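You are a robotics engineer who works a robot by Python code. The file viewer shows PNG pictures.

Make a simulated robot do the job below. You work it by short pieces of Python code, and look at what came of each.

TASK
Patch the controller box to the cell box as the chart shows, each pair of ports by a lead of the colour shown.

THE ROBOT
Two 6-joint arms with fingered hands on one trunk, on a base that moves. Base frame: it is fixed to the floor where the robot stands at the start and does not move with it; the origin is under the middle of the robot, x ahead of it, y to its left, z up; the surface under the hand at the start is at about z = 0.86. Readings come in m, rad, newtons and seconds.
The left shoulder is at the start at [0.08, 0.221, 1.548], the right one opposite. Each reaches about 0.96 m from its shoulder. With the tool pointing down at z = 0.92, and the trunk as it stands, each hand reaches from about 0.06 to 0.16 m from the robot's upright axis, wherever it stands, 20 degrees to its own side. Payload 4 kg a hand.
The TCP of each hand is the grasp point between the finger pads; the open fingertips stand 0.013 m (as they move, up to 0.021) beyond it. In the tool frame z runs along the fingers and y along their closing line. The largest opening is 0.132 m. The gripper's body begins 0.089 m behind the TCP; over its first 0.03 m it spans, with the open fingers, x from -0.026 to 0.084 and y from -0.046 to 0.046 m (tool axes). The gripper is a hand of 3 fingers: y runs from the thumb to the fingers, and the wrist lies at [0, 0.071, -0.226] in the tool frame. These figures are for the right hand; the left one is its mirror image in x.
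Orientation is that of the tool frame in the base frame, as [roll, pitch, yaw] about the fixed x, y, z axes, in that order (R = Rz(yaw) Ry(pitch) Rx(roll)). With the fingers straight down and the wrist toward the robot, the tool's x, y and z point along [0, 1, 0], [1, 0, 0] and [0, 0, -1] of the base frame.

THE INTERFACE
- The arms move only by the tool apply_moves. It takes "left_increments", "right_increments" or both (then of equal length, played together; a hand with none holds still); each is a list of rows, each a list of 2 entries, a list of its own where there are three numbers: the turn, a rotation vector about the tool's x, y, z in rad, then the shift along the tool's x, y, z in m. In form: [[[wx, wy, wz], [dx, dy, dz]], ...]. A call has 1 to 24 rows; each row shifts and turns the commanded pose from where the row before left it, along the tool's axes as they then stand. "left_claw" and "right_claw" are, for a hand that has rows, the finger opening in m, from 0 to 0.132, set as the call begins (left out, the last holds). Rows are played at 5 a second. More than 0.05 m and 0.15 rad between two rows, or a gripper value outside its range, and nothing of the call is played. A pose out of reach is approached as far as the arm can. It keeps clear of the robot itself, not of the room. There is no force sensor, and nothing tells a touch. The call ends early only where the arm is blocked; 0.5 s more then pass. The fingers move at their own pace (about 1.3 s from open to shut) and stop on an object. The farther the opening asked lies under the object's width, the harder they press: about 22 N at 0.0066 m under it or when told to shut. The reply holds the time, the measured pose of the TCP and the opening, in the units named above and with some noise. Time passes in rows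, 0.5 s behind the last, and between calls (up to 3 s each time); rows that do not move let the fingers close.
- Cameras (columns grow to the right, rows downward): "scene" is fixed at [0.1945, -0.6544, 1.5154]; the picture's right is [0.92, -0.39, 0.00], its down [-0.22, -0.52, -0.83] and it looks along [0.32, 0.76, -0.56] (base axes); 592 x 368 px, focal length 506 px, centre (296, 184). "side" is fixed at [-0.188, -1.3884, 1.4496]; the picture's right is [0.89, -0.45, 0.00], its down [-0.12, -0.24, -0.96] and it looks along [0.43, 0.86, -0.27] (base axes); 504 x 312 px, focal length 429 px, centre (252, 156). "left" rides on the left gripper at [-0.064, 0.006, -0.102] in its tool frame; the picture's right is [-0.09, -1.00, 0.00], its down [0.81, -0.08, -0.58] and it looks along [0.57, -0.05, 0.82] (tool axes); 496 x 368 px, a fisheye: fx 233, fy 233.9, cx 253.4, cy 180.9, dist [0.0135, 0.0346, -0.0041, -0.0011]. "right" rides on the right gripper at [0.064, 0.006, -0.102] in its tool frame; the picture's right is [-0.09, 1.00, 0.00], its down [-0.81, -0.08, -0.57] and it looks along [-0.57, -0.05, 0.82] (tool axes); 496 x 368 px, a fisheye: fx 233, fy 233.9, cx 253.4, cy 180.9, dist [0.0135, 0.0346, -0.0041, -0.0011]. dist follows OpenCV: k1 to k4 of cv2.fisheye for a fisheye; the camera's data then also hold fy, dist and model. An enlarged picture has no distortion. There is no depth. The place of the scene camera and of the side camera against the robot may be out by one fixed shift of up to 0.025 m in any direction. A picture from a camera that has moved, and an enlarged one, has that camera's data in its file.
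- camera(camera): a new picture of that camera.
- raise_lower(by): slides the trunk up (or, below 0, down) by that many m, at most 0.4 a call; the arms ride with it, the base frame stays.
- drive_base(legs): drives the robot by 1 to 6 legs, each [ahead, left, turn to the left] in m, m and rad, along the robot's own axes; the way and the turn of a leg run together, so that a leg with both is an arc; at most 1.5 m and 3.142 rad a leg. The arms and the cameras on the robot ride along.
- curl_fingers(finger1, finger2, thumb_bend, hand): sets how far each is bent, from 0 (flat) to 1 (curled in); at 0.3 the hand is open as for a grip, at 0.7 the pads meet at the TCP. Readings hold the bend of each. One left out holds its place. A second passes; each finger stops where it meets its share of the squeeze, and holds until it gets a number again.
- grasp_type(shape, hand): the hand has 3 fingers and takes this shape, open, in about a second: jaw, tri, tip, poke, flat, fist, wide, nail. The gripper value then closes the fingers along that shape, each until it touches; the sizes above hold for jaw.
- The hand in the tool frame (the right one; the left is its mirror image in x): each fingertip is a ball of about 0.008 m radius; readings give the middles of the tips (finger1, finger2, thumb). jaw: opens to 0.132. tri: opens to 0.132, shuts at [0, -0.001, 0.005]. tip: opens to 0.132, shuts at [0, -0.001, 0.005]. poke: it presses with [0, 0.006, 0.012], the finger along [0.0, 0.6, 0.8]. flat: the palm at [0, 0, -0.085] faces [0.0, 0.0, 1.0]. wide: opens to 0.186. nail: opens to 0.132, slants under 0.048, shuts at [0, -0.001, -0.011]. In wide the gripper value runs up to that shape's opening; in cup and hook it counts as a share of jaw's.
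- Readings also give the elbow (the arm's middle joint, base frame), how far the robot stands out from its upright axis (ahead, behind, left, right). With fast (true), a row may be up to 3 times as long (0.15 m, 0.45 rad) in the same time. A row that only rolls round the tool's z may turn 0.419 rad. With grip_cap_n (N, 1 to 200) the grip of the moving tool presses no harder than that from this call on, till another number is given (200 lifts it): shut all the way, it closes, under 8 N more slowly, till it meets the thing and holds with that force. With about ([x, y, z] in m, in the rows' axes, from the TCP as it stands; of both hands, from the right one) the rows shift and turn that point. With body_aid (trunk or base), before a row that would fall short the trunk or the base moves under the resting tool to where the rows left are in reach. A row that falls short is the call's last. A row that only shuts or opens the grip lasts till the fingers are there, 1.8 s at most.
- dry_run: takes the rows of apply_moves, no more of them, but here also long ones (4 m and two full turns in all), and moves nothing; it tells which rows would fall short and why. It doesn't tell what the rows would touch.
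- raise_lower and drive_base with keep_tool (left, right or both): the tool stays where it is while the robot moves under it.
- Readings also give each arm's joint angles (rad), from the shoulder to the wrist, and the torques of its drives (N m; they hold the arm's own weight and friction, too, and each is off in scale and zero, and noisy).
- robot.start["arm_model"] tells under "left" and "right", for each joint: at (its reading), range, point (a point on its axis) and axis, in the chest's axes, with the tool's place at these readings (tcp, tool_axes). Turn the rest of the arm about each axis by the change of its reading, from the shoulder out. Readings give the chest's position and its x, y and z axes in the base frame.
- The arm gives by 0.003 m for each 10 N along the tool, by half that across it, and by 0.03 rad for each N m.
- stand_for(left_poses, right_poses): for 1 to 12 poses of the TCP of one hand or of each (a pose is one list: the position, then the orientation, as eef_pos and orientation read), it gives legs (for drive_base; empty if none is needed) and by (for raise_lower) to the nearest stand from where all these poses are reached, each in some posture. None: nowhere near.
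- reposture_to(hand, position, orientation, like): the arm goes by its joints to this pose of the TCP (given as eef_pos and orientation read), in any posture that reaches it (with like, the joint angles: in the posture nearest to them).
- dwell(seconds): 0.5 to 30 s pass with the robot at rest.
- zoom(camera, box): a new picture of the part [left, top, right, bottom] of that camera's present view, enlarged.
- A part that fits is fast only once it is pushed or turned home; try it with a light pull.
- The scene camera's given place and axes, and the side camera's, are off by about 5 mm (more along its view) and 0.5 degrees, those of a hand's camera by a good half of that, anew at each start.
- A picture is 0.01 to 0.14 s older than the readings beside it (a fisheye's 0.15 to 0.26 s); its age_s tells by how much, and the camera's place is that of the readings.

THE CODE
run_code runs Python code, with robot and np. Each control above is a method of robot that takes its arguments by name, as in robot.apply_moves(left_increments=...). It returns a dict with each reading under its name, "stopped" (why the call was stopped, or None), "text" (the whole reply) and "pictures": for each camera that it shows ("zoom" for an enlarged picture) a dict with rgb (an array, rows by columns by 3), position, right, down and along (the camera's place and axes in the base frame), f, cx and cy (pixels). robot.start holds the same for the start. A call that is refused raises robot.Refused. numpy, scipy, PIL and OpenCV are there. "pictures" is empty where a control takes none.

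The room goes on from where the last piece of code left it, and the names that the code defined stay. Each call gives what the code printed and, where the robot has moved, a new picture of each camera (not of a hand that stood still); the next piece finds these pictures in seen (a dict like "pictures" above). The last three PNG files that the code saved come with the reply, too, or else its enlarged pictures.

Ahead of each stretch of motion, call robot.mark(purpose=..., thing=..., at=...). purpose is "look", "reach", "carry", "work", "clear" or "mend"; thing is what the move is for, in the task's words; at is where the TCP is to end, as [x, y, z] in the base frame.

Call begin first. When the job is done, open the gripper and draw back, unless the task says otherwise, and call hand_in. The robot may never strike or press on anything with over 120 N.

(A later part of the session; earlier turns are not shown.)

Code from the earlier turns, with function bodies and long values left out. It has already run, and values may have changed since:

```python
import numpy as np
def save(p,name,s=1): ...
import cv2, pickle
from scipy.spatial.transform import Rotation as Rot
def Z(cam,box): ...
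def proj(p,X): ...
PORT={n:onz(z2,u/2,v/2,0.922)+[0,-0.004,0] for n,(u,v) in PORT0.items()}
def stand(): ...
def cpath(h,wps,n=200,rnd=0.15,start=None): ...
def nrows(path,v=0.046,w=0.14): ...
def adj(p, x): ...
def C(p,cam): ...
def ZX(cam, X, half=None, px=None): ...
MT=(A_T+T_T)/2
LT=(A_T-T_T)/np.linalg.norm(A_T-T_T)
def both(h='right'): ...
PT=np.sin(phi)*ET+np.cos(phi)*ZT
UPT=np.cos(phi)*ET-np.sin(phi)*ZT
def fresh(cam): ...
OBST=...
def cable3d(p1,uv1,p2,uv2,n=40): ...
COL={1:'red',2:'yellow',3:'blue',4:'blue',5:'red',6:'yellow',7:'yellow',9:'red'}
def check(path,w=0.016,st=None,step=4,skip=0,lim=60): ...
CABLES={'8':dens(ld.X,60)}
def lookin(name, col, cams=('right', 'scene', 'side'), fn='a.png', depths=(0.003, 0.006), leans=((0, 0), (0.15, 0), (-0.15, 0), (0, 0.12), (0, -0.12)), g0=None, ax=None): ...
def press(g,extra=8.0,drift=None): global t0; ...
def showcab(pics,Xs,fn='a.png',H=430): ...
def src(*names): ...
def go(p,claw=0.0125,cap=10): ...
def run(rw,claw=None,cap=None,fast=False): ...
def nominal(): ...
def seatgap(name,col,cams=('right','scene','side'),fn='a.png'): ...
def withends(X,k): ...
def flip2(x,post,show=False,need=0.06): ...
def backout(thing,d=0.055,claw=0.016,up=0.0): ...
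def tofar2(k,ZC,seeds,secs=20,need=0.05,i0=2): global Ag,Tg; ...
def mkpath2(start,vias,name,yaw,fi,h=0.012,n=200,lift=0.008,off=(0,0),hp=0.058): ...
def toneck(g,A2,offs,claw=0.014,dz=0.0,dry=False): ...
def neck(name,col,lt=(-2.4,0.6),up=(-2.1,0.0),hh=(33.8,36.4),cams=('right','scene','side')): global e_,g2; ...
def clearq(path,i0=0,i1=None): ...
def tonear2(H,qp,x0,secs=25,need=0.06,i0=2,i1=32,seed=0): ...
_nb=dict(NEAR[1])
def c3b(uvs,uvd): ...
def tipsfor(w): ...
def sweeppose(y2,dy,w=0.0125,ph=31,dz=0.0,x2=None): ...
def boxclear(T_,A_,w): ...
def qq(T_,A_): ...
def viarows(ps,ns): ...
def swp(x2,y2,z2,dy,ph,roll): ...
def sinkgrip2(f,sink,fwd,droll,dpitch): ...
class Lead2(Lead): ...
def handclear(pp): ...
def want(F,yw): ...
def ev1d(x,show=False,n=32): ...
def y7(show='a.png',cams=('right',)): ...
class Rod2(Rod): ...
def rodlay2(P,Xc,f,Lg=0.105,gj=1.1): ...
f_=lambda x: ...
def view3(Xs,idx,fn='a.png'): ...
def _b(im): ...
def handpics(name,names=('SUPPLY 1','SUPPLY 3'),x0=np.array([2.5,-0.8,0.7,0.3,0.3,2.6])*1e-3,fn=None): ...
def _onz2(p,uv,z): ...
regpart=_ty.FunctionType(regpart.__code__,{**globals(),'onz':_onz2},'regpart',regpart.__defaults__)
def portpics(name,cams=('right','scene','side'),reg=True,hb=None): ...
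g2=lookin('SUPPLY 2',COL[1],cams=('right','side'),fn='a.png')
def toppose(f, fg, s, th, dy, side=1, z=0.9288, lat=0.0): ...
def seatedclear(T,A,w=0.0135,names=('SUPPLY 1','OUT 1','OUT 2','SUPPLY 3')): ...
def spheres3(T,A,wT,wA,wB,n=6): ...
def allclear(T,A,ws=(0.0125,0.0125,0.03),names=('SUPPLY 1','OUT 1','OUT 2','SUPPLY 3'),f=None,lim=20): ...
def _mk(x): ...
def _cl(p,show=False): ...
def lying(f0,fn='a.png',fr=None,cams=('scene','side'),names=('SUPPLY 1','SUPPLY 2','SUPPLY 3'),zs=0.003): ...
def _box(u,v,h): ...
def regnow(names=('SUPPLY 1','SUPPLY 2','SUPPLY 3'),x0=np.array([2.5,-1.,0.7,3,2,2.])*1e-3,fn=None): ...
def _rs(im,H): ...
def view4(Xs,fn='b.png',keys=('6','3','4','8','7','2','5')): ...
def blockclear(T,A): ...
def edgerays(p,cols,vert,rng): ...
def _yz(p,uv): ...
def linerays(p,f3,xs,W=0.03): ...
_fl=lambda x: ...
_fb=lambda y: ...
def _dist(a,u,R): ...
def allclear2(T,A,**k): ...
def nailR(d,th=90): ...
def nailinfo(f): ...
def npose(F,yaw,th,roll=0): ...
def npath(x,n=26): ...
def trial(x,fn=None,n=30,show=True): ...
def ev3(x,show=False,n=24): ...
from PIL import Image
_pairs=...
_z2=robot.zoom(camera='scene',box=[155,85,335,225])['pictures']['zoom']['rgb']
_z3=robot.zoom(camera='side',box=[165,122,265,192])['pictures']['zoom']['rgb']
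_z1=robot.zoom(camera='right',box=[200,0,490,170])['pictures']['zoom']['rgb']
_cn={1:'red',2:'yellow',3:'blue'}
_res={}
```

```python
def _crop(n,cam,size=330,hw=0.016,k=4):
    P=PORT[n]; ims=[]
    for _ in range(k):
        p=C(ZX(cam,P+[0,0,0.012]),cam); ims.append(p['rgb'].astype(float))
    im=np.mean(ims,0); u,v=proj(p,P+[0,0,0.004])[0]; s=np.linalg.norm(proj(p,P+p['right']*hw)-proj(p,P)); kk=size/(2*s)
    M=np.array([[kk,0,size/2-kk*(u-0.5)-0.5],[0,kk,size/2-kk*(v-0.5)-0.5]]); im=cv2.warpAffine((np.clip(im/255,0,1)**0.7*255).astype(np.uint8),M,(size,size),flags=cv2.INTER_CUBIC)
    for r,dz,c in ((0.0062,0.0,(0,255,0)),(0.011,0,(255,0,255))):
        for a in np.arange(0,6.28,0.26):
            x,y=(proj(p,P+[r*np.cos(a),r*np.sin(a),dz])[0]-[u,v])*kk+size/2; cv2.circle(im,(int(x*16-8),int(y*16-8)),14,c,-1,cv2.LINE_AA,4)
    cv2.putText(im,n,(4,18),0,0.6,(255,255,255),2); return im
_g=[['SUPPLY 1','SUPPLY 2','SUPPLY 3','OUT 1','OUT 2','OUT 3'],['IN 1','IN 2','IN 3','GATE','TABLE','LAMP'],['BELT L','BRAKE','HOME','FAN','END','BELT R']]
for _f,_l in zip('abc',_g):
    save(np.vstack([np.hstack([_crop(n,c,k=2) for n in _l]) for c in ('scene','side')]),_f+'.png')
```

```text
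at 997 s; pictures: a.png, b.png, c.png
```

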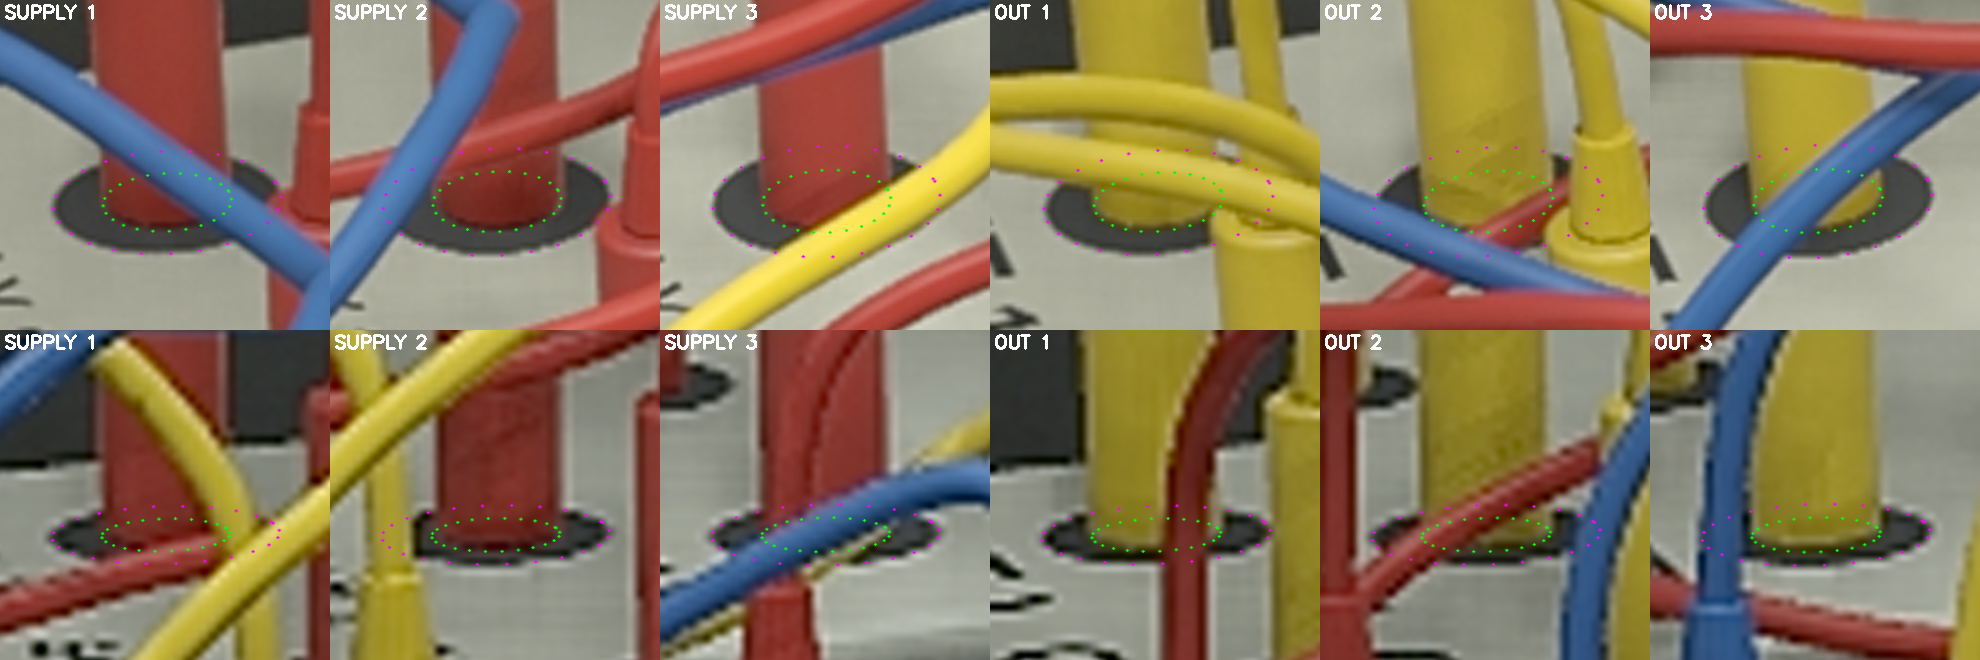

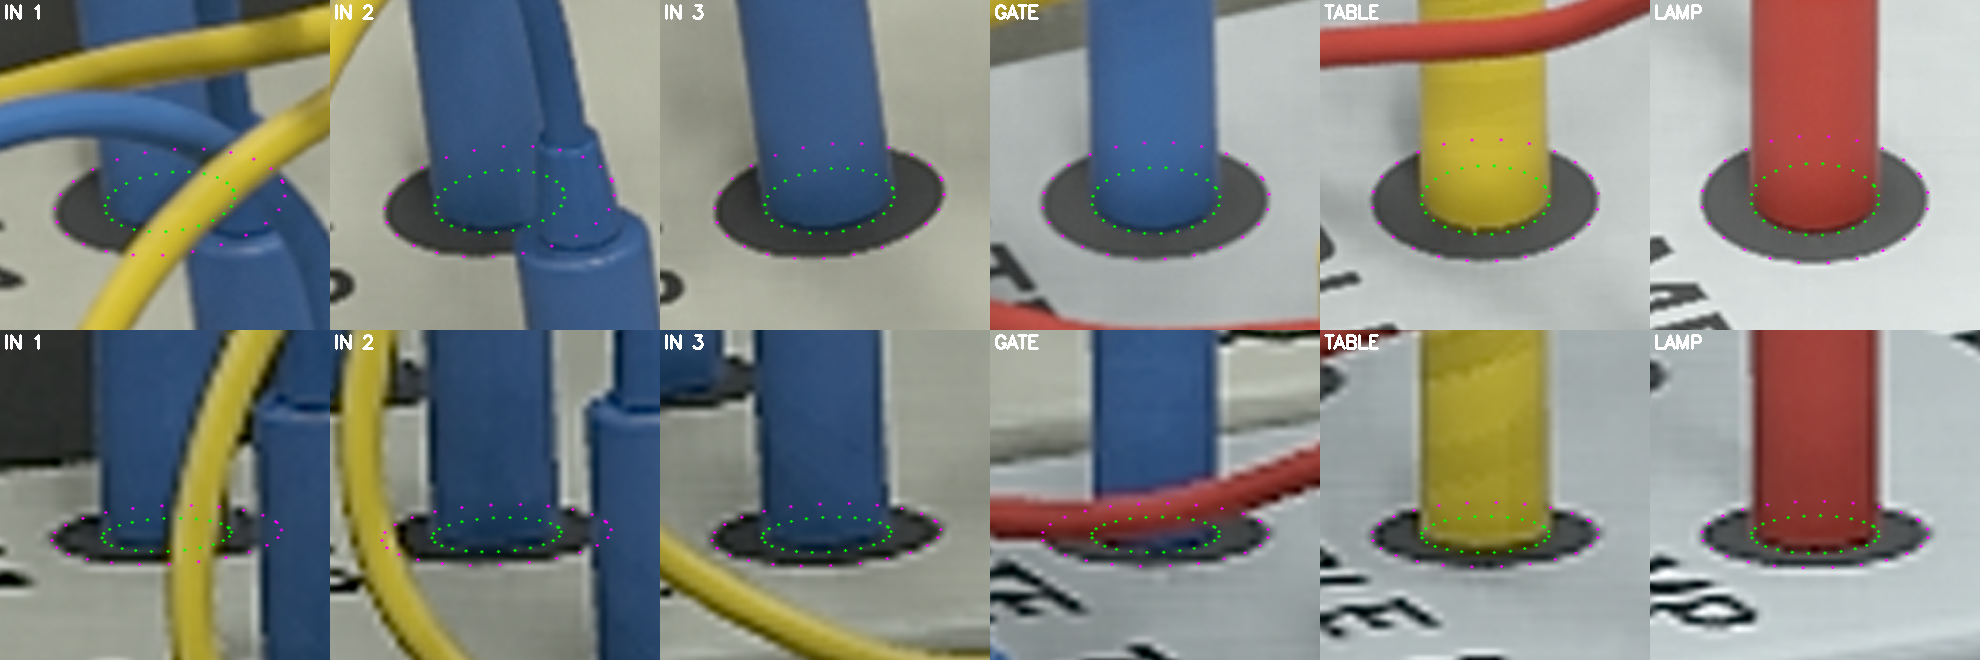

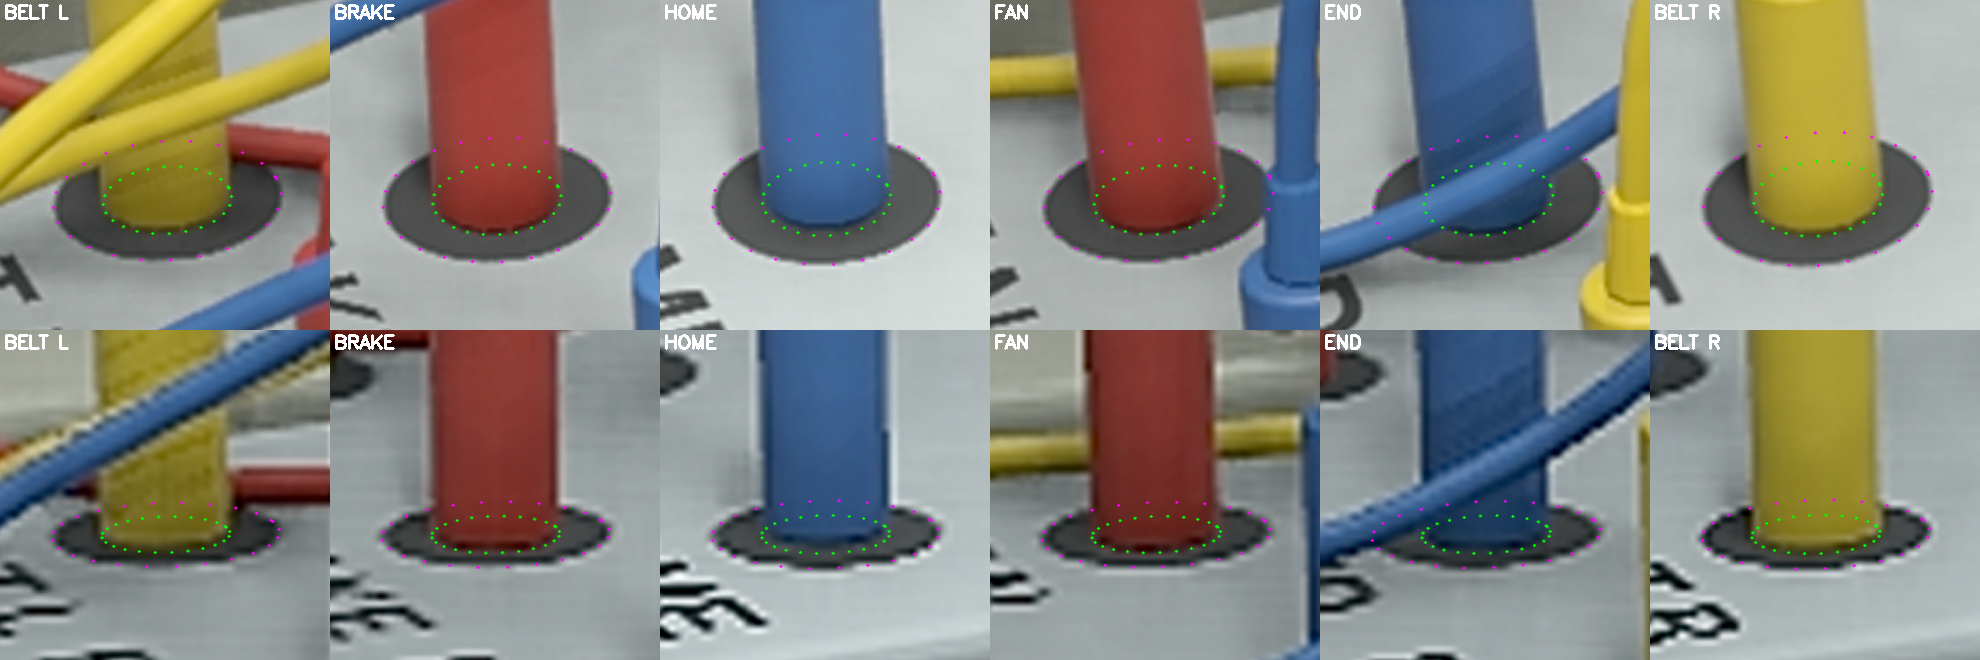

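```python
import types
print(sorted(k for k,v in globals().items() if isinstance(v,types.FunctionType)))
print({k:np.round(v,4).tolist() for k,v in PORT.items()}); print('PT',PT,'LT',LT,'UPT',UPT,'MT',MT); print({k:len(v) for k,v in CABLES.items()}); print(OBST); print(stand()); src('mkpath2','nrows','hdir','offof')
```

```text
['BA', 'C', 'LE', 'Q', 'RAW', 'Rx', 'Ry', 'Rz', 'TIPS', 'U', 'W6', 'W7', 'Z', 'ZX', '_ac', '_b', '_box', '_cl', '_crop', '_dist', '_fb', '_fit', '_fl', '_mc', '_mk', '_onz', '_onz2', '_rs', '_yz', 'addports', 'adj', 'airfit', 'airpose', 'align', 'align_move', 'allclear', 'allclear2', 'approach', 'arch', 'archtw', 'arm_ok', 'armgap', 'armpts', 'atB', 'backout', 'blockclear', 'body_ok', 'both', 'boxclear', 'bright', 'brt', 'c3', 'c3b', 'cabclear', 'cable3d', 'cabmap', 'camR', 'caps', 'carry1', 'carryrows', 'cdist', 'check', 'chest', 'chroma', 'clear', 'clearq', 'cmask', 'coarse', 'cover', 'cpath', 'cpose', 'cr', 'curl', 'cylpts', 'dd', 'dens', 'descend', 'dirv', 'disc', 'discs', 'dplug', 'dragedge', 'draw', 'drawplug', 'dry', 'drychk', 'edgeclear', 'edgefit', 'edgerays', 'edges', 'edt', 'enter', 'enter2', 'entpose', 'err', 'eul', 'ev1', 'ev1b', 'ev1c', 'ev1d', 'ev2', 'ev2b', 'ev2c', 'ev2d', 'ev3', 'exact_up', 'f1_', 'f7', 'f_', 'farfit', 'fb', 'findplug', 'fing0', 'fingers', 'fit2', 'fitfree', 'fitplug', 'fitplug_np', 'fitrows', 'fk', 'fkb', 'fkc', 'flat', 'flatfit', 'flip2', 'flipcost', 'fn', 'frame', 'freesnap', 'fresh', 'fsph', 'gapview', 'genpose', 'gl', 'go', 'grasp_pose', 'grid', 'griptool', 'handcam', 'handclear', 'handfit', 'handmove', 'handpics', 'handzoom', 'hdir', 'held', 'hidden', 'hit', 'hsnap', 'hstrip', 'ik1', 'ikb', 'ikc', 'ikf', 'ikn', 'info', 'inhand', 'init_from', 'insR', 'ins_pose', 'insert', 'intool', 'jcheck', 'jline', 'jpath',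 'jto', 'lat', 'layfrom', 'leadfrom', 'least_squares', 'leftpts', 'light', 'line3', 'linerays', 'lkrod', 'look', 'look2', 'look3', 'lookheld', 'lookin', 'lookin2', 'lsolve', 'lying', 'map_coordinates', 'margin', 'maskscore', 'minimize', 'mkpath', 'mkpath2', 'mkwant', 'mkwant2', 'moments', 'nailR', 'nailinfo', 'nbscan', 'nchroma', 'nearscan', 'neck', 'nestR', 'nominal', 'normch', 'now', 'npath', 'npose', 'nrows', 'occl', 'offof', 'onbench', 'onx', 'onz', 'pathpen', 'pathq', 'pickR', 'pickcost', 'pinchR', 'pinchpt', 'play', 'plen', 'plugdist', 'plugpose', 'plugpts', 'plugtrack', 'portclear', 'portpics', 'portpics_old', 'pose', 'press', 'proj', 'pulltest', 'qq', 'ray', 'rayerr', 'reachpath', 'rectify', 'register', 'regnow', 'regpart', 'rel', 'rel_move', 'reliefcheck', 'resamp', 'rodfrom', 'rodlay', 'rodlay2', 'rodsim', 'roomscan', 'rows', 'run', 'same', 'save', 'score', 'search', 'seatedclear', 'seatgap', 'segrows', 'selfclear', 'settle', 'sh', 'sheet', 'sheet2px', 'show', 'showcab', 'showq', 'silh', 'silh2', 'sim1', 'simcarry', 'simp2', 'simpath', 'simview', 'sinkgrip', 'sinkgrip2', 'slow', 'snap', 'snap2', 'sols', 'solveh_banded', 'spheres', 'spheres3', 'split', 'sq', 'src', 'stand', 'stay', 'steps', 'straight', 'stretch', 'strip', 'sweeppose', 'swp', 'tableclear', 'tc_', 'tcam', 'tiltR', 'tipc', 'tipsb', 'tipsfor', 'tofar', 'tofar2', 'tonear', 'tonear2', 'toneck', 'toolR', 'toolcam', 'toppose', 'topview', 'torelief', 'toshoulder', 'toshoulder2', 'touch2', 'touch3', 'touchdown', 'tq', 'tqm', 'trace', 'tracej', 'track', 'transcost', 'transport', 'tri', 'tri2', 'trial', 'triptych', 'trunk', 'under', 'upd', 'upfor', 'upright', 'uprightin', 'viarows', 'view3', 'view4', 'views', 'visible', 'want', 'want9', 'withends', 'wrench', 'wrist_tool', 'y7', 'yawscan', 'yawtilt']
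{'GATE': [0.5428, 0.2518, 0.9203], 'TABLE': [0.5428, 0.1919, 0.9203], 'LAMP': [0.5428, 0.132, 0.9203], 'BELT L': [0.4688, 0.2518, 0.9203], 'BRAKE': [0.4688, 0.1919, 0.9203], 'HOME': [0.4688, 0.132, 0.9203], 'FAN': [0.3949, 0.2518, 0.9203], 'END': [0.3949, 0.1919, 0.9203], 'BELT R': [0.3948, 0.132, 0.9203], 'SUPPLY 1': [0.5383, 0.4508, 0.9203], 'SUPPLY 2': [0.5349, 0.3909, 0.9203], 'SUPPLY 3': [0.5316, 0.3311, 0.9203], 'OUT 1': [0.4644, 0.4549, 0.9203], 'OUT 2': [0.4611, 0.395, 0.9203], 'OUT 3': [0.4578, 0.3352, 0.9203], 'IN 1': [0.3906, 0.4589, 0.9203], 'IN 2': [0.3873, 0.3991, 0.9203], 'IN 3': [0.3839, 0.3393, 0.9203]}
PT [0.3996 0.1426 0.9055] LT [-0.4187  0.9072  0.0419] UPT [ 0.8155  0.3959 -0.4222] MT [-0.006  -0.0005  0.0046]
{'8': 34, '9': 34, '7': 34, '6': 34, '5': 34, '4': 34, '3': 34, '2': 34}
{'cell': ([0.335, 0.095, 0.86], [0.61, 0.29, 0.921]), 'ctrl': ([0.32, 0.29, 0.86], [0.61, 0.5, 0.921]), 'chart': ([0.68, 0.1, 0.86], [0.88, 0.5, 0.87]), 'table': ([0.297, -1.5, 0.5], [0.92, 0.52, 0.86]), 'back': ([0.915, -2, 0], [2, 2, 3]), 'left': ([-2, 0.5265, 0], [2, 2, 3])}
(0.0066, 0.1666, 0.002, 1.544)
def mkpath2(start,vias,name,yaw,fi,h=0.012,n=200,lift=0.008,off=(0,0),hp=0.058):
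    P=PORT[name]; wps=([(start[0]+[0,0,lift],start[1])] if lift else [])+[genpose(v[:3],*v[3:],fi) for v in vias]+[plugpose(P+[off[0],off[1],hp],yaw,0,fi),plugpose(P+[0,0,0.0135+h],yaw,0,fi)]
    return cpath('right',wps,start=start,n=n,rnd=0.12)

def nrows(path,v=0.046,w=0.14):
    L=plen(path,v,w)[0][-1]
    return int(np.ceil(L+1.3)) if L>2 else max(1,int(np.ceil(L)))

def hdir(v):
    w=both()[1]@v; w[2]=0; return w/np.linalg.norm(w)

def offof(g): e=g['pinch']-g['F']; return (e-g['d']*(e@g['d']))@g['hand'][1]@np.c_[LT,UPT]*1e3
at 997 s; pictures: none, as the robot has not moved
```

```python
_p1=C(Z('scene',[155,85,335,225]),'scene'); _p2=C(Z('side',[165,122,265,192]),'side')
_tr={'8':([(692,490),(691,455),(680,434),(655,430),(600,450),(540,487),(490,520),(440,543),(380,553),(290,552),(220,520),(175,450),(162,370),(180,290),(230,235),(285,224),(322,240),(335,285)],
 [(620,340),(620,310),(608,294),(585,296),(540,320),(490,355),(440,392),(390,414),(300,420),(230,412),(185,370),(165,290),(180,225),(215,193),(250,187),(282,205),(291,260)]),
'9':([(874,448),(872,415),(858,402),(830,410),(780,416),(700,408),(640,410),(580,405),(500,385),(450,365),(430,340),(445,300),(490,277),(560,255),(640,235),(672,222)],
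 [(767,325),(768,300),(755,289),(735,305),(700,325),(640,338),(570,347),(500,348),(430,338),(390,328),(370,315),(385,295),(430,275),(500,258),(560,238),(580,220)]),
'2':([(502,535),(503,490),(525,445),(570,400),(630,350),(700,305),(735,275),(745,250),(725,210),(680,165),(620,130),(540,104),(490,112),(472,140),(472,200)],
 [(467,365),(470,320),(495,275),(540,238),(590,205),(635,180),(655,165),(640,152),(600,135),(550,118),(480,107),(430,115),(405,150),(400,210)]),
'5':([(640,405),(645,365),(675,328),(730,308),(800,301),(860,303),(888,296),(870,280),(830,235),(780,195),(740,170),(680,125),(635,85),(605,78),(596,110)],
 [(568,310),(575,275),(600,240),(640,222),(700,218),(745,232),(772,250),(760,262),(720,245),(660,215),(600,180),(545,143),(510,137),(500,165)]),
'1':([(414,380),(413,320),(430,299),(500,298),(580,297),(660,272),(715,240),(737,180),(735,130),(700,98),(660,84),(640,110),(634,170)],
 [(374,300),(375,245),(395,215),(440,200),(510,192),(580,177),(630,163),(645,130),(635,108),(590,100),(555,112),(545,150),(540,195)]),
'7':([(814,375),(810,335),(780,325),(730,335),(680,362),(620,398),(540,425),(450,431),(350,428),(290,400),(263,340),(280,260),(340,212),(420,200),(480,205),(502,240)],
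 [(712,290),(712,262),(690,250),(650,262),(600,290),(540,330),(470,358),(400,362),(310,360),(260,335),(238,285),(255,220),(310,182),(380,177),(420,195),(436,245)])}
_cab={k:cable3d(_p1,np.array(a)/2,_p2,np.array(b)/2,n=40) for k,(a,b) in _tr.items()}
for k,X in _cab.items(): print(k,X[:24:2].round(3).tolist())
showcab([_p1,_p2],list(_cab.values()),'a.png',H=520)
```

```text
8 [[0.467, 0.127, 0.962], [0.468, 0.136, 0.979], [0.453, 0.149, 0.977], [0.438, 0.161, 0.964], [0.422, 0.169, 0.951], [0.406, 0.177, 0.937], [0.389, 0.184, 0.925], [0.369, 0.187, 0.923], [0.351, 0.198, 0.921], [0.332, 0.205, 0.922], [0.316, 0.221, 0.923], [0.305, 0.239, 0.929]]
9 [[0.543, 0.133, 0.958], [0.544, 0.139, 0.972], [0.538, 0.163, 0.959], [0.531, 0.188, 0.944], [0.521, 0.207, 0.937], [0.512, 0.229, 0.929], [0.498, 0.241, 0.926], [0.483, 0.248, 0.925], [0.469, 0.26, 0.923], [0.456, 0.274, 0.922], [0.443, 0.287, 0.923], [0.43, 0.3, 0.925]]
2 [[0.395, 0.131, 0.959], [0.397, 0.134, 0.974], [0.402, 0.126, 0.994], [0.413, 0.128, 1.003], [0.427, 0.135, 1.008], [0.44, 0.138, 1.014], [0.453, 0.14, 1.02], [0.467, 0.14, 1.026], [0.483, 0.146, 1.029], [0.497, 0.154, 1.033], [0.517, 0.2, 1.023], [0.517, 0.228, 1.024]]
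5 [[0.472, 0.199, 0.957], [0.476, 0.204, 0.97], [0.484, 0.205, 0.981], [0.494, 0.196, 0.993], [0.506, 0.189, 0.998], [0.52, 0.187, 0.999], [0.534, 0.184, 0.998], [0.551, 0.189, 0.991], [0.574, 0.205, 0.978], [0.602, 0.265, 0.949], [0.603, 0.296, 0.947], [0.603, 0.324, 0.946]]
1 [[0.394, 0.25, 0.959], [0.396, 0.253, 0.974], [0.402, 0.269, 0.98], [0.403, 0.221, 1.009], [0.413, 0.202, 1.017], [0.425, 0.194, 1.018], [0.436, 0.185, 1.021], [0.446, 0.175, 1.024], [0.459, 0.173, 1.026], [0.473, 0.175, 1.027], [0.489, 0.185, 1.025], [0.503, 0.191, 1.028]]
7 [[0.541, 0.187, 0.961], [0.541, 0.198, 0.976], [0.524, 0.214, 0.972], [0.507, 0.223, 0.962], [0.489, 0.227, 0.952], [0.473, 0.238, 0.937], [0.455, 0.246, 0.928], [0.436, 0.258, 0.922], [0.416, 0.264, 0.922], [0.396, 0.271, 0.923], [0.377, 0.279, 0.924], [0.358, 0.287, 0.93]]
at 997 s; pictures: a.png
```

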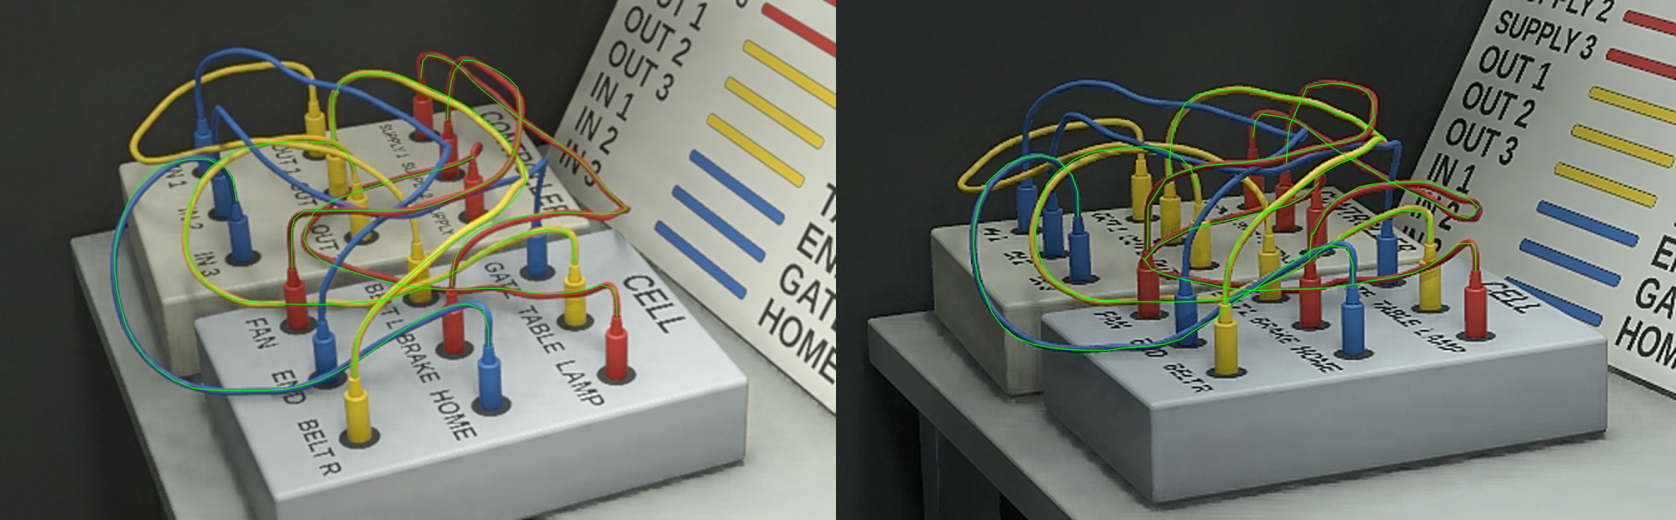

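```python
_oldC=dict(CABLES); CABLES.clear(); CABLES.update({k:(X if k!='8' else X[2:]) for k,X in _cab.items()})
for _n in ('LAMP','BELT R','BRAKE','END','TABLE'): CABLES[_n]=PORT[_n]+np.outer(np.linspace(0,0.04,9),[0,0,1])
_An=nominal(); _y0=np.degrees(np.arctan2(_An[1,2],_An[0,2])); print(_y0)
_F=PORT['HOME']+[0,0,0.001]
def _neckpose(yaw,h=35.0,l=-1,u=-0.6):
    a=Rot.from_euler('z',yaw-_y0,degrees=True).as_matrix()@_An
    return _F+[0,0,h*1e-3]+a@(l*LT+u*UPT)*1e-3-a@(MT+0.0003*PT-0.0005*UPT),a
for _dz in (0,-0.1):
  _st=stand(); _st=(_st[0],_st[1],_st[2],_st[3]+_dz)
  for _yw in (60,75,90,105,120,135,150):
    t,a=_neckpose(_yw); print(_dz,_yw,check([(t-a[:,2]*d,a) for d in (0.06,0.04,0.02,0)],w=0.014,st=_st,step=1,lim=25))
```

```text
150.41633783120332
0 60 margin (0.5, 0, 3) body 0.05 dq 0.07 rows 2 qend [-0.39 -0.24  1.87 -0.25 -0.73 -2.31] {'cell': (17, 'B0', 3), 'cab8': (8, 'A0', 2), 'cab2': (-5, 'A2', 3)}
0 75 margin (0.07, 0, 6) body 0.05 dq 0.06 rows 2 qend [-0.27 -0.2   1.84  0.21 -0.72 -2.88] {'cell': (17, 'B0', 3), 'cab8': (11, 'A0', 2), 'cab2': (6, 'A2', 3)}
0 90 margin (0.03, 0, 6) body 0.08 dq 0.06 rows 2 qend [-0.19 -0.14  1.78  0.55 -0.86  2.95] {'cell': (17, 'B0', 3), 'cab8': (12, 'A0', 2), 'cab2': (19, 'A2', 3)}
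0 105 margin (0.29, 0, 6) body 0.12 dq 0.05 rows 2 qend [-0.13 -0.05  1.69  0.75 -1.05  2.65] {'cell': (17, 'B0', 3), 'cab8': (12, 'A0', 2)}
0 120 margin (0.5, 0, 6) body 0.15 dq 0.05 rows 2 qend [-0.11  0.04  1.58  0.86 -1.25  2.43] {'cell': (17, 'B0', 3), 'cab8': (13, 'T0', 2), 'cab2': (18, 'T2', 2)}
0 135 margin (0.45, 0, 5) body 0.19 dq 0.04 rows 2 qend [-0.12  0.14  1.46  0.91 -1.43  2.24] {'cell': (17, 'B0', 3), 'cab8': (12, 'T0', 2), 'cab2': (10, 'T2', 3), 'cab5': (23, 'T2', 3)}
0 150 margin (0.3, 0, 5) body 0.22 dq 0.04 rows 2 qend [-0.14  0.24  1.33  0.93 -1.6   2.07] {'cell': (17, 'B0', 3), 'cab8': (11, 'T0', 2), 'cab2': (3, 'T2', 3), 'cab5': (15, 'T2', 3), 'cab1': (19, 'T2', 2)}
-0.1 60 margin (0.26, 0, 3) body 0.06 dq 0.06 rows 2 qend [-0.39 -0.21  2.14 -0.19 -1.01 -2.39] {'cell': (17, 'B0', 3), 'cab8': (8, 'A0', 2), 'cab2': (-5, 'A2', 3)}
-0.1 75 margin (0.15, 0, 6) body 0.07 dq 0.06 rows 2 qend [-0.27 -0.18  2.11  0.16 -1.01 -2.81] {'cell': (17, 'B0', 3), 'cab8': (11, 'A0', 2), 'cab2': (6, 'A2', 3)}
-0.1 90 margin (-0.13, 0, 6) body 0.10 dq 0.06 rows 2 qend [-0.19 -0.11  2.04  0.46 -1.12  3.12] {'cell': (17, 'B0', 3), 'cab8': (12, 'A0', 2), 'cab2': (19, 'A2', 3)}
-0.1 105 margin (0.1, 0, 6) body 0.13 dq 0.06 rows 2 qend [-0.13 -0.03  1.96  0.67 -1.27  2.85] {'cell': (17, 'B0', 3), 'cab8': (12, 'A0', 2)}
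-0.1 120 margin (0.28, 0, 6) body 0.16 dq 0.05 rows 2 qend [-0.11  0.07  1.85  0.81 -1.44  2.64] {'cell': (17, 'B0', 3), 'cab8': (13, 'T0', 2), 'cab2': (18, 'T2', 2)}
-0.1 135 margin (0.28, 0, 5) body 0.20 dq 0.04 rows 2 qend [-0.12  0.16  1.73  0.9  -1.61  2.47] {'cell': (17, 'B0', 3), 'cab8': (12, 'T0', 2), 'cab2': (10, 'T2', 3), 'cab5': (23, 'T2', 3)}
-0.1 150 margin (0.14, 0, 5) body 0.23 dq 0.03 rows 2 qend [-0.14  0.25  1.61  0.96 -1.77  2.31] {'cell': (17, 'B0', 3), 'cab8': (11, 'T0', 2), 'cab2': (3, 'T2', 3), 'cab5': (15, 'T2', 3), 'cab1': (19, 'T2', 2)}
at 997 s; pictures: none, as the robot has not moved
```

```python
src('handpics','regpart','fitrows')
_t,_a=_neckpose(118)
_wp=[_neckpose(135)]; _wp=[(np.array([0.53,0.16,1.135]),_neckpose(130)[1]),(_t-_a[:,2]*0.12,_a),(_t-_a[:,2]*0.02,_a)]
_pp=cpath('right',_wp,start=both(),n=120,rnd=0.15); print(check(_pp,w=0.014,step=3,lim=45)); print(_pp[-1][0], nrows(_pp))
```

```text
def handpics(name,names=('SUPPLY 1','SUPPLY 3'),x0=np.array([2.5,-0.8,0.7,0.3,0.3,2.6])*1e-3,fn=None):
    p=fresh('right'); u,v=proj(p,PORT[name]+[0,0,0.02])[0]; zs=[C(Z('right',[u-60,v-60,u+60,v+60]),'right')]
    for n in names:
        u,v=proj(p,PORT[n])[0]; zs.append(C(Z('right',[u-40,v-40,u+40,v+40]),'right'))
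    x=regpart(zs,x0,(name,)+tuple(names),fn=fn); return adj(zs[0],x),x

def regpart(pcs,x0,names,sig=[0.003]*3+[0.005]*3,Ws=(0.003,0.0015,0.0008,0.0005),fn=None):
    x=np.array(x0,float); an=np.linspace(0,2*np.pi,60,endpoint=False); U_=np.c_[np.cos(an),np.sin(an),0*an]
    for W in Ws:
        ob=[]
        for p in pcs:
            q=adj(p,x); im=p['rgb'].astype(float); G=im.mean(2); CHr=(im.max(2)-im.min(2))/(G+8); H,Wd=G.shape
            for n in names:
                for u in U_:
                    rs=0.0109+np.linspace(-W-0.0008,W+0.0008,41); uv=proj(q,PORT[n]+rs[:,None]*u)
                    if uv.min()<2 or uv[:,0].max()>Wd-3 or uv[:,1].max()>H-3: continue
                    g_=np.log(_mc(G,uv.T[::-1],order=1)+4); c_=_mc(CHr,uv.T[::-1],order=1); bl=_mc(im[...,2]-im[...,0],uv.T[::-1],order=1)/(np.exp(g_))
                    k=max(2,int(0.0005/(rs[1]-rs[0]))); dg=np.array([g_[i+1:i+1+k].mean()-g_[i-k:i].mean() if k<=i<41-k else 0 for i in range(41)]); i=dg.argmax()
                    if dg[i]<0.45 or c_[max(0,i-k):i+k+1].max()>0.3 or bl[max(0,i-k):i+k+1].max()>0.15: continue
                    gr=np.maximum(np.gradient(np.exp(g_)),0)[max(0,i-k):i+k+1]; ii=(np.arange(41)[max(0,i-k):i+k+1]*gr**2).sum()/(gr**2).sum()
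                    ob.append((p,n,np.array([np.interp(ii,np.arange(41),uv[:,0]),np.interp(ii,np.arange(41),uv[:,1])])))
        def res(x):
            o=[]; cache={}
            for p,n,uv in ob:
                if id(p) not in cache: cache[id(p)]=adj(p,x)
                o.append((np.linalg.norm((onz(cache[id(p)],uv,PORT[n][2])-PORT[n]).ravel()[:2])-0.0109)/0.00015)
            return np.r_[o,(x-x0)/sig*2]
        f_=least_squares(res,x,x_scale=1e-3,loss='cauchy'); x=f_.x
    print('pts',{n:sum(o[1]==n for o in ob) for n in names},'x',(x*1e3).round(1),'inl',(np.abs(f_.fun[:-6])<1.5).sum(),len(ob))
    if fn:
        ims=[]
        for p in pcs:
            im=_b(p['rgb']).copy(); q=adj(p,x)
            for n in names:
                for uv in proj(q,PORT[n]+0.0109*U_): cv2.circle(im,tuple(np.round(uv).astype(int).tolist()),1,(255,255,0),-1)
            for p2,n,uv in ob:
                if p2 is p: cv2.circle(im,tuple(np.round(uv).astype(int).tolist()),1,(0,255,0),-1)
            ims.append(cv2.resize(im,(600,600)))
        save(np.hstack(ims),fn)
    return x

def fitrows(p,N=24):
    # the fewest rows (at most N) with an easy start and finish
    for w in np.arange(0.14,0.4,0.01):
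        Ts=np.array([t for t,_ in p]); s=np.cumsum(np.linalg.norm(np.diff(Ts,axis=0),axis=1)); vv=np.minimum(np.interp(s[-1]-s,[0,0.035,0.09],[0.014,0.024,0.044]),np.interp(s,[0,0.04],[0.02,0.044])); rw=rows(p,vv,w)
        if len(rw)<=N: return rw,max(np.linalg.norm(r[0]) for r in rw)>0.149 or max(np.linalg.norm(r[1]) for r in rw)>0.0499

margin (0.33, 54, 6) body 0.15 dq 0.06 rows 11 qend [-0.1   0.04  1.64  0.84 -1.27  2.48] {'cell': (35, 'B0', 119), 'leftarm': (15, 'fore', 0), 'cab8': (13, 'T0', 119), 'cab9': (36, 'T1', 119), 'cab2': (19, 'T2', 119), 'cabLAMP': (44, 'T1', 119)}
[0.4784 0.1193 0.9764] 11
at 997 s; pictures: none, as the robot has not moved
```

```python
robot.mark(purpose='reach',thing='blue plug in HOME, to press it fully home',at=_pp[-1][0].tolist())
go(_pp,claw=0.014,cap=9)
_pp0=portpics
def portpics(name,cams=('right','scene','side'),reg=True,hb=None):
    if name!='HOME' or 'right' not in cams: return _pp0(name,cams)
    h,_=handpics(name,names=_nb,x0=np.array([2.5,0,1,0,0,0])*1e-3,fn='b.png'); return [h]+[C(ZX(c,PORT[name]+[0,0,0.012]),c) for c in cams if c!='right']
_p=fresh('right'); print({n:proj(_p,PORT[n])[0].round().tolist() for n in ('HOME','LAMP','BELT R','BRAKE','TABLE','END')})
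```

```text
13 rows fast False [0.4779, 0.1177, 0.976] [0.4784 0.1193 0.9764] (0.0053, 0.1644, 0.002, 1.5437)
{'HOME': [256.0, 111.0], 'LAMP': [165.0, 50.0], 'BELT R': [319.0, 158.0], 'BRAKE': [211.0, 147.0], 'TABLE': [135.0, 105.0], 'END': [271.0, 181.0]}
at 1000 s; pictures: scene, right, side
```

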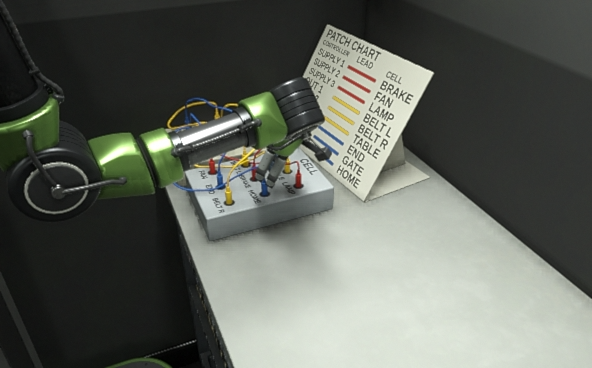

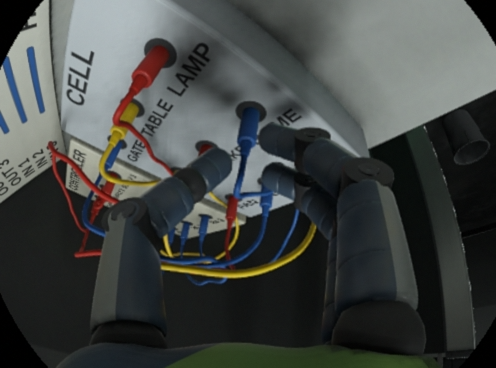

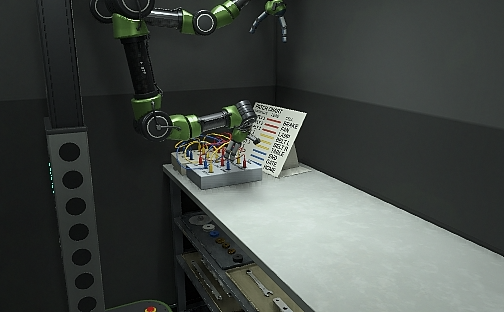

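```python
_nb=('LAMP','TABLE')
g1=lookin('HOME','blue',cams=('right','side','scene')); print(g1['F']-PORT['HOME'], g1['hand'][0]-both()[0])
_ps=toneck(g1,nominal(),[(42,-1,-0.6+3.0,0.5),(35.4,-1,-0.6,1)],dry=True)
```

```text
pts {'HOME': 45, 'LAMP': 67, 'TABLE': 31} x [ 3.1 -0.5 -1.4  3.   0.8  4.1] inl 119 143
HOME gap 0.6 lean [-0.1  0.2] [(36, 46), (40, 47), (23, 31)] score 123 pinch over face 52.2 off [1.  9.7] tips [[1.7, 16.7, 0.5], [-0.1, -17.2, -0.6]] [0.66, 0.66, 0.66]
[-0.     -0.      0.0006] [-0.0015 -0.0022 -0.0003]
shift [ -1.6  10.  -17.2] margin (0.52, 1, 6) body 0.15 dq 0.03 rows 1 qend [-0.13  0.04  1.59  0.85 -1.21  2.46] {'cab8': (13, 'T0', 1)}
at 1000 s; pictures: b.png, a.png
```

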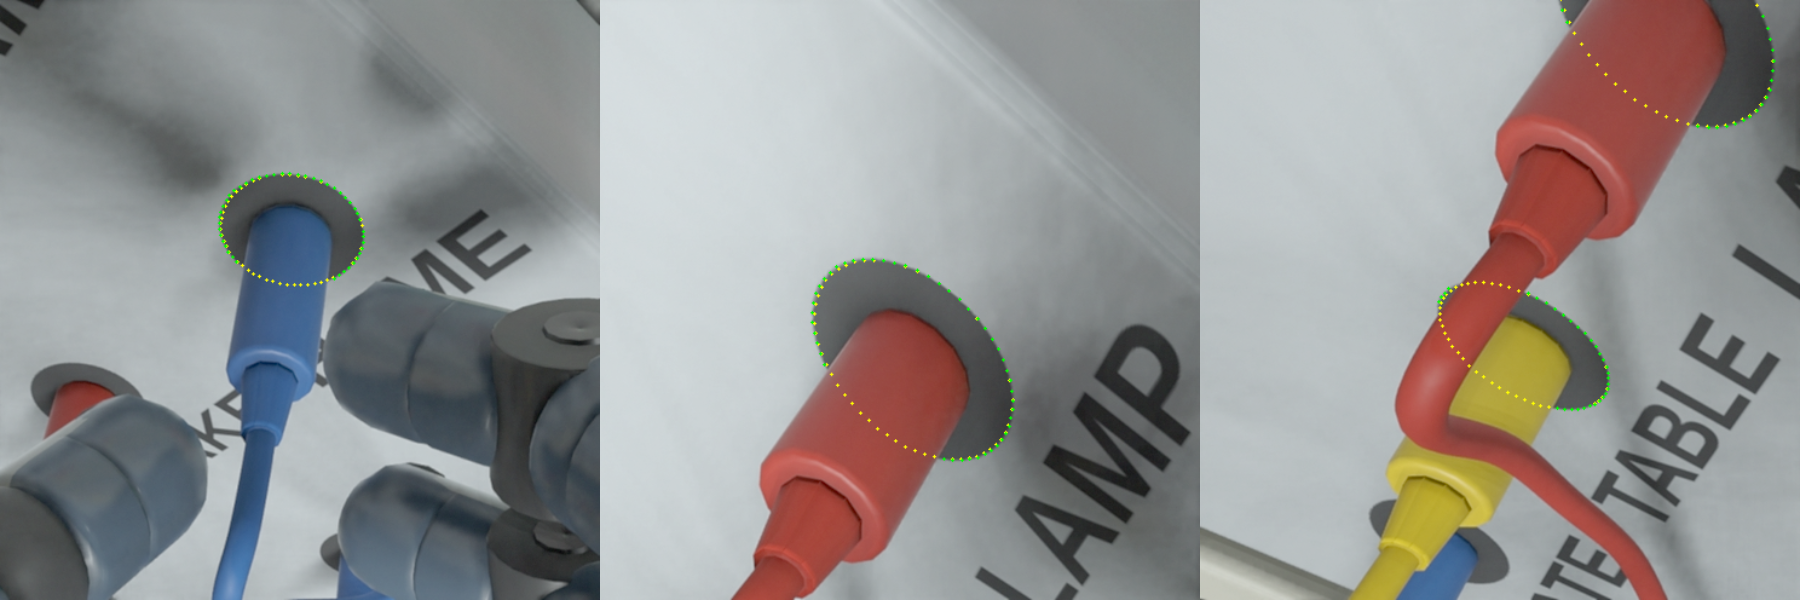

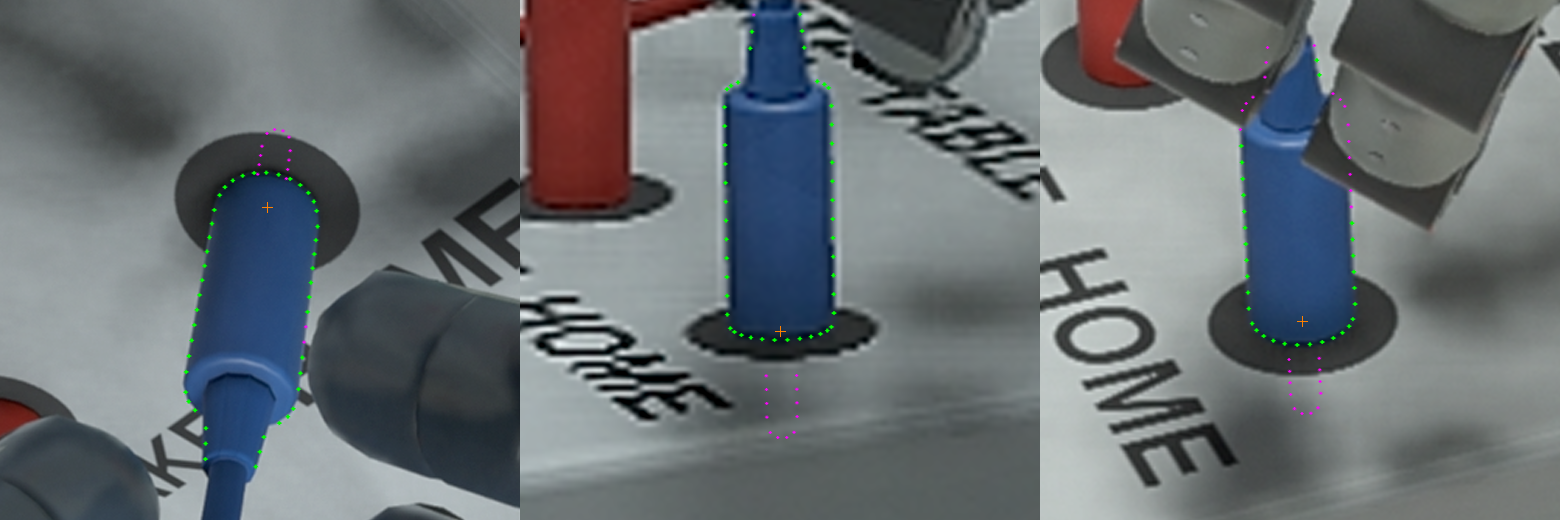

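```python
robot.mark(purpose='reach',thing='neck of the blue plug in HOME',at=_ps[-1][0].tolist())
_ps=_ps[:1]+_ps[2:]
run([[Rot.from_matrix(aa.T@ab).as_rotvec().tolist(),(aa.T@(tb-ta)).tolist()] for (ta,aa),(tb,ab) in zip(_ps[:-1],_ps[1:])])
_hp=handpics
def handpics(name,names=('SUPPLY 1','SUPPLY 3'),x0=np.array([2.5,-0.8,0.7,0.3,0.3,2.6])*1e-3,fn=None):
    p=fresh('right'); u,v=proj(p,PORT[name]+[0,0,0.02])[0]; zs=[C(Z('right',[u-60,v-60,u+60,v+60]),'right')]
    for n in names:
        u,v=proj(p,PORT[n])[0]; u=np.clip(u,41,455); v=np.clip(v,41,327); zs.append(C(Z('right',[u-40,v-40,u+40,v+40]),'right'))
    x=regpart(zs,x0,(name,)+tuple(names)); return adj(zs[0],x),x
neck('HOME','blue',lt=(-2.9,0.6),up=(-1.8,0.3),cams=('right','side','scene'))
```

```text
pts {'HOME': 37, 'LAMP': 59, 'TABLE': 27} x [ 2.8 -1.4 -2.   6.8  1.3  4.3] inl 109 123
HOME gap 0.8 lean [-0.2  0.5] [(28, 37), (26, 27), (17, 20)] score 83 pinch over face 35.2 off [-0.6  0.1] tips [[1.7, 16.7, 0.5], [-0.1, -17.2, -0.6]] [0.66, 0.66, 0.66]
bend [0.66, 0.69, 0.73] tips rel [[10.14, 6.65, 20.52], [0.28, 11.55, -1.56], [-0.56, -6.52, 4.78]] w 0.0088
pts {'HOME': 36, 'LAMP': 55, 'TABLE': 27} x [ 2.3  0.1 -1.7  6.8  0.5  5.2] inl 103 118
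HOME gap 0.8 lean [1.3 2.8] [(19, 24), (27, 28), (19, 22)] score 71 pinch over face 36.4 off [-0.1 -0.8] tips [[0.3, 11.6, -1.6], [-0.6, -6.5, 4.8]] [0.66, 0.69, 0.73]
closed; to axis [1.1 2.2] LT -1.9 UPT -1.6
at 1003 s; pictures: scene, right, side, a.png
```

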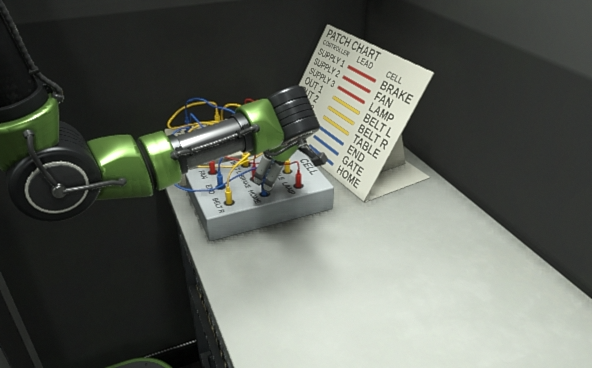

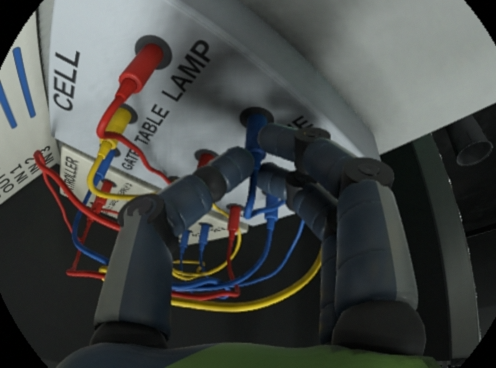

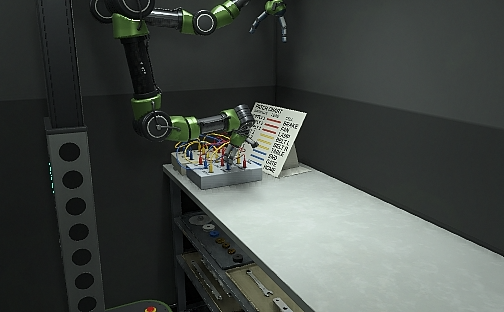

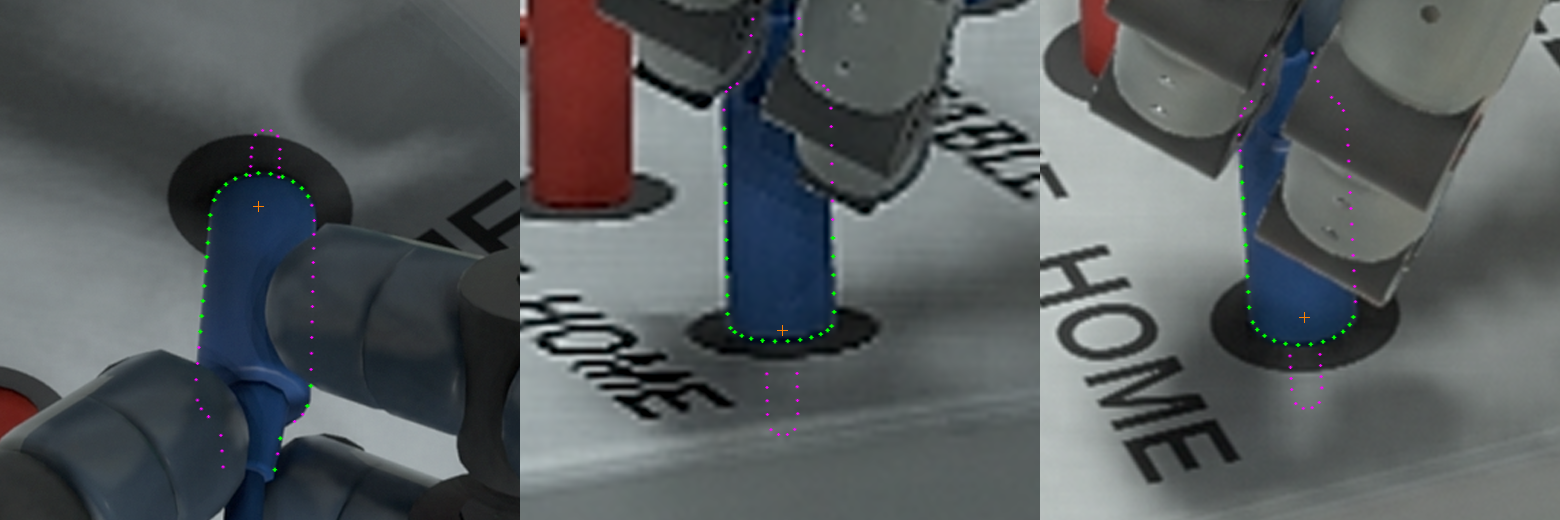

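```python
T,A=both(); robot.mark(purpose='work',thing='press the blue plug fully home in HOME',at=(T+[0,0,-0.009]).tolist())
press(g2,extra=8.5); g3=seatgap('HOME','blue',cams=('right','side','scene'))
```

```text
drift [1.6 1.  0. ] force [-3.2  0.  11.4] [0.66, 0.7, 0.7] [[-0.9, 10.9, -1.3], [1.1, -8.2, 2.4]]
pts {'HOME': 34, 'LAMP': 56, 'TABLE': 26} x [ 2.2  0.4 -0.6  6.9  2.4  4.4] inl 101 116
HOME gap 0.3 lean [-3.   0.8] [(18, 22), (25, 26), (19, 21)]
at 1005 s; pictures: scene, right, side, a.png
```

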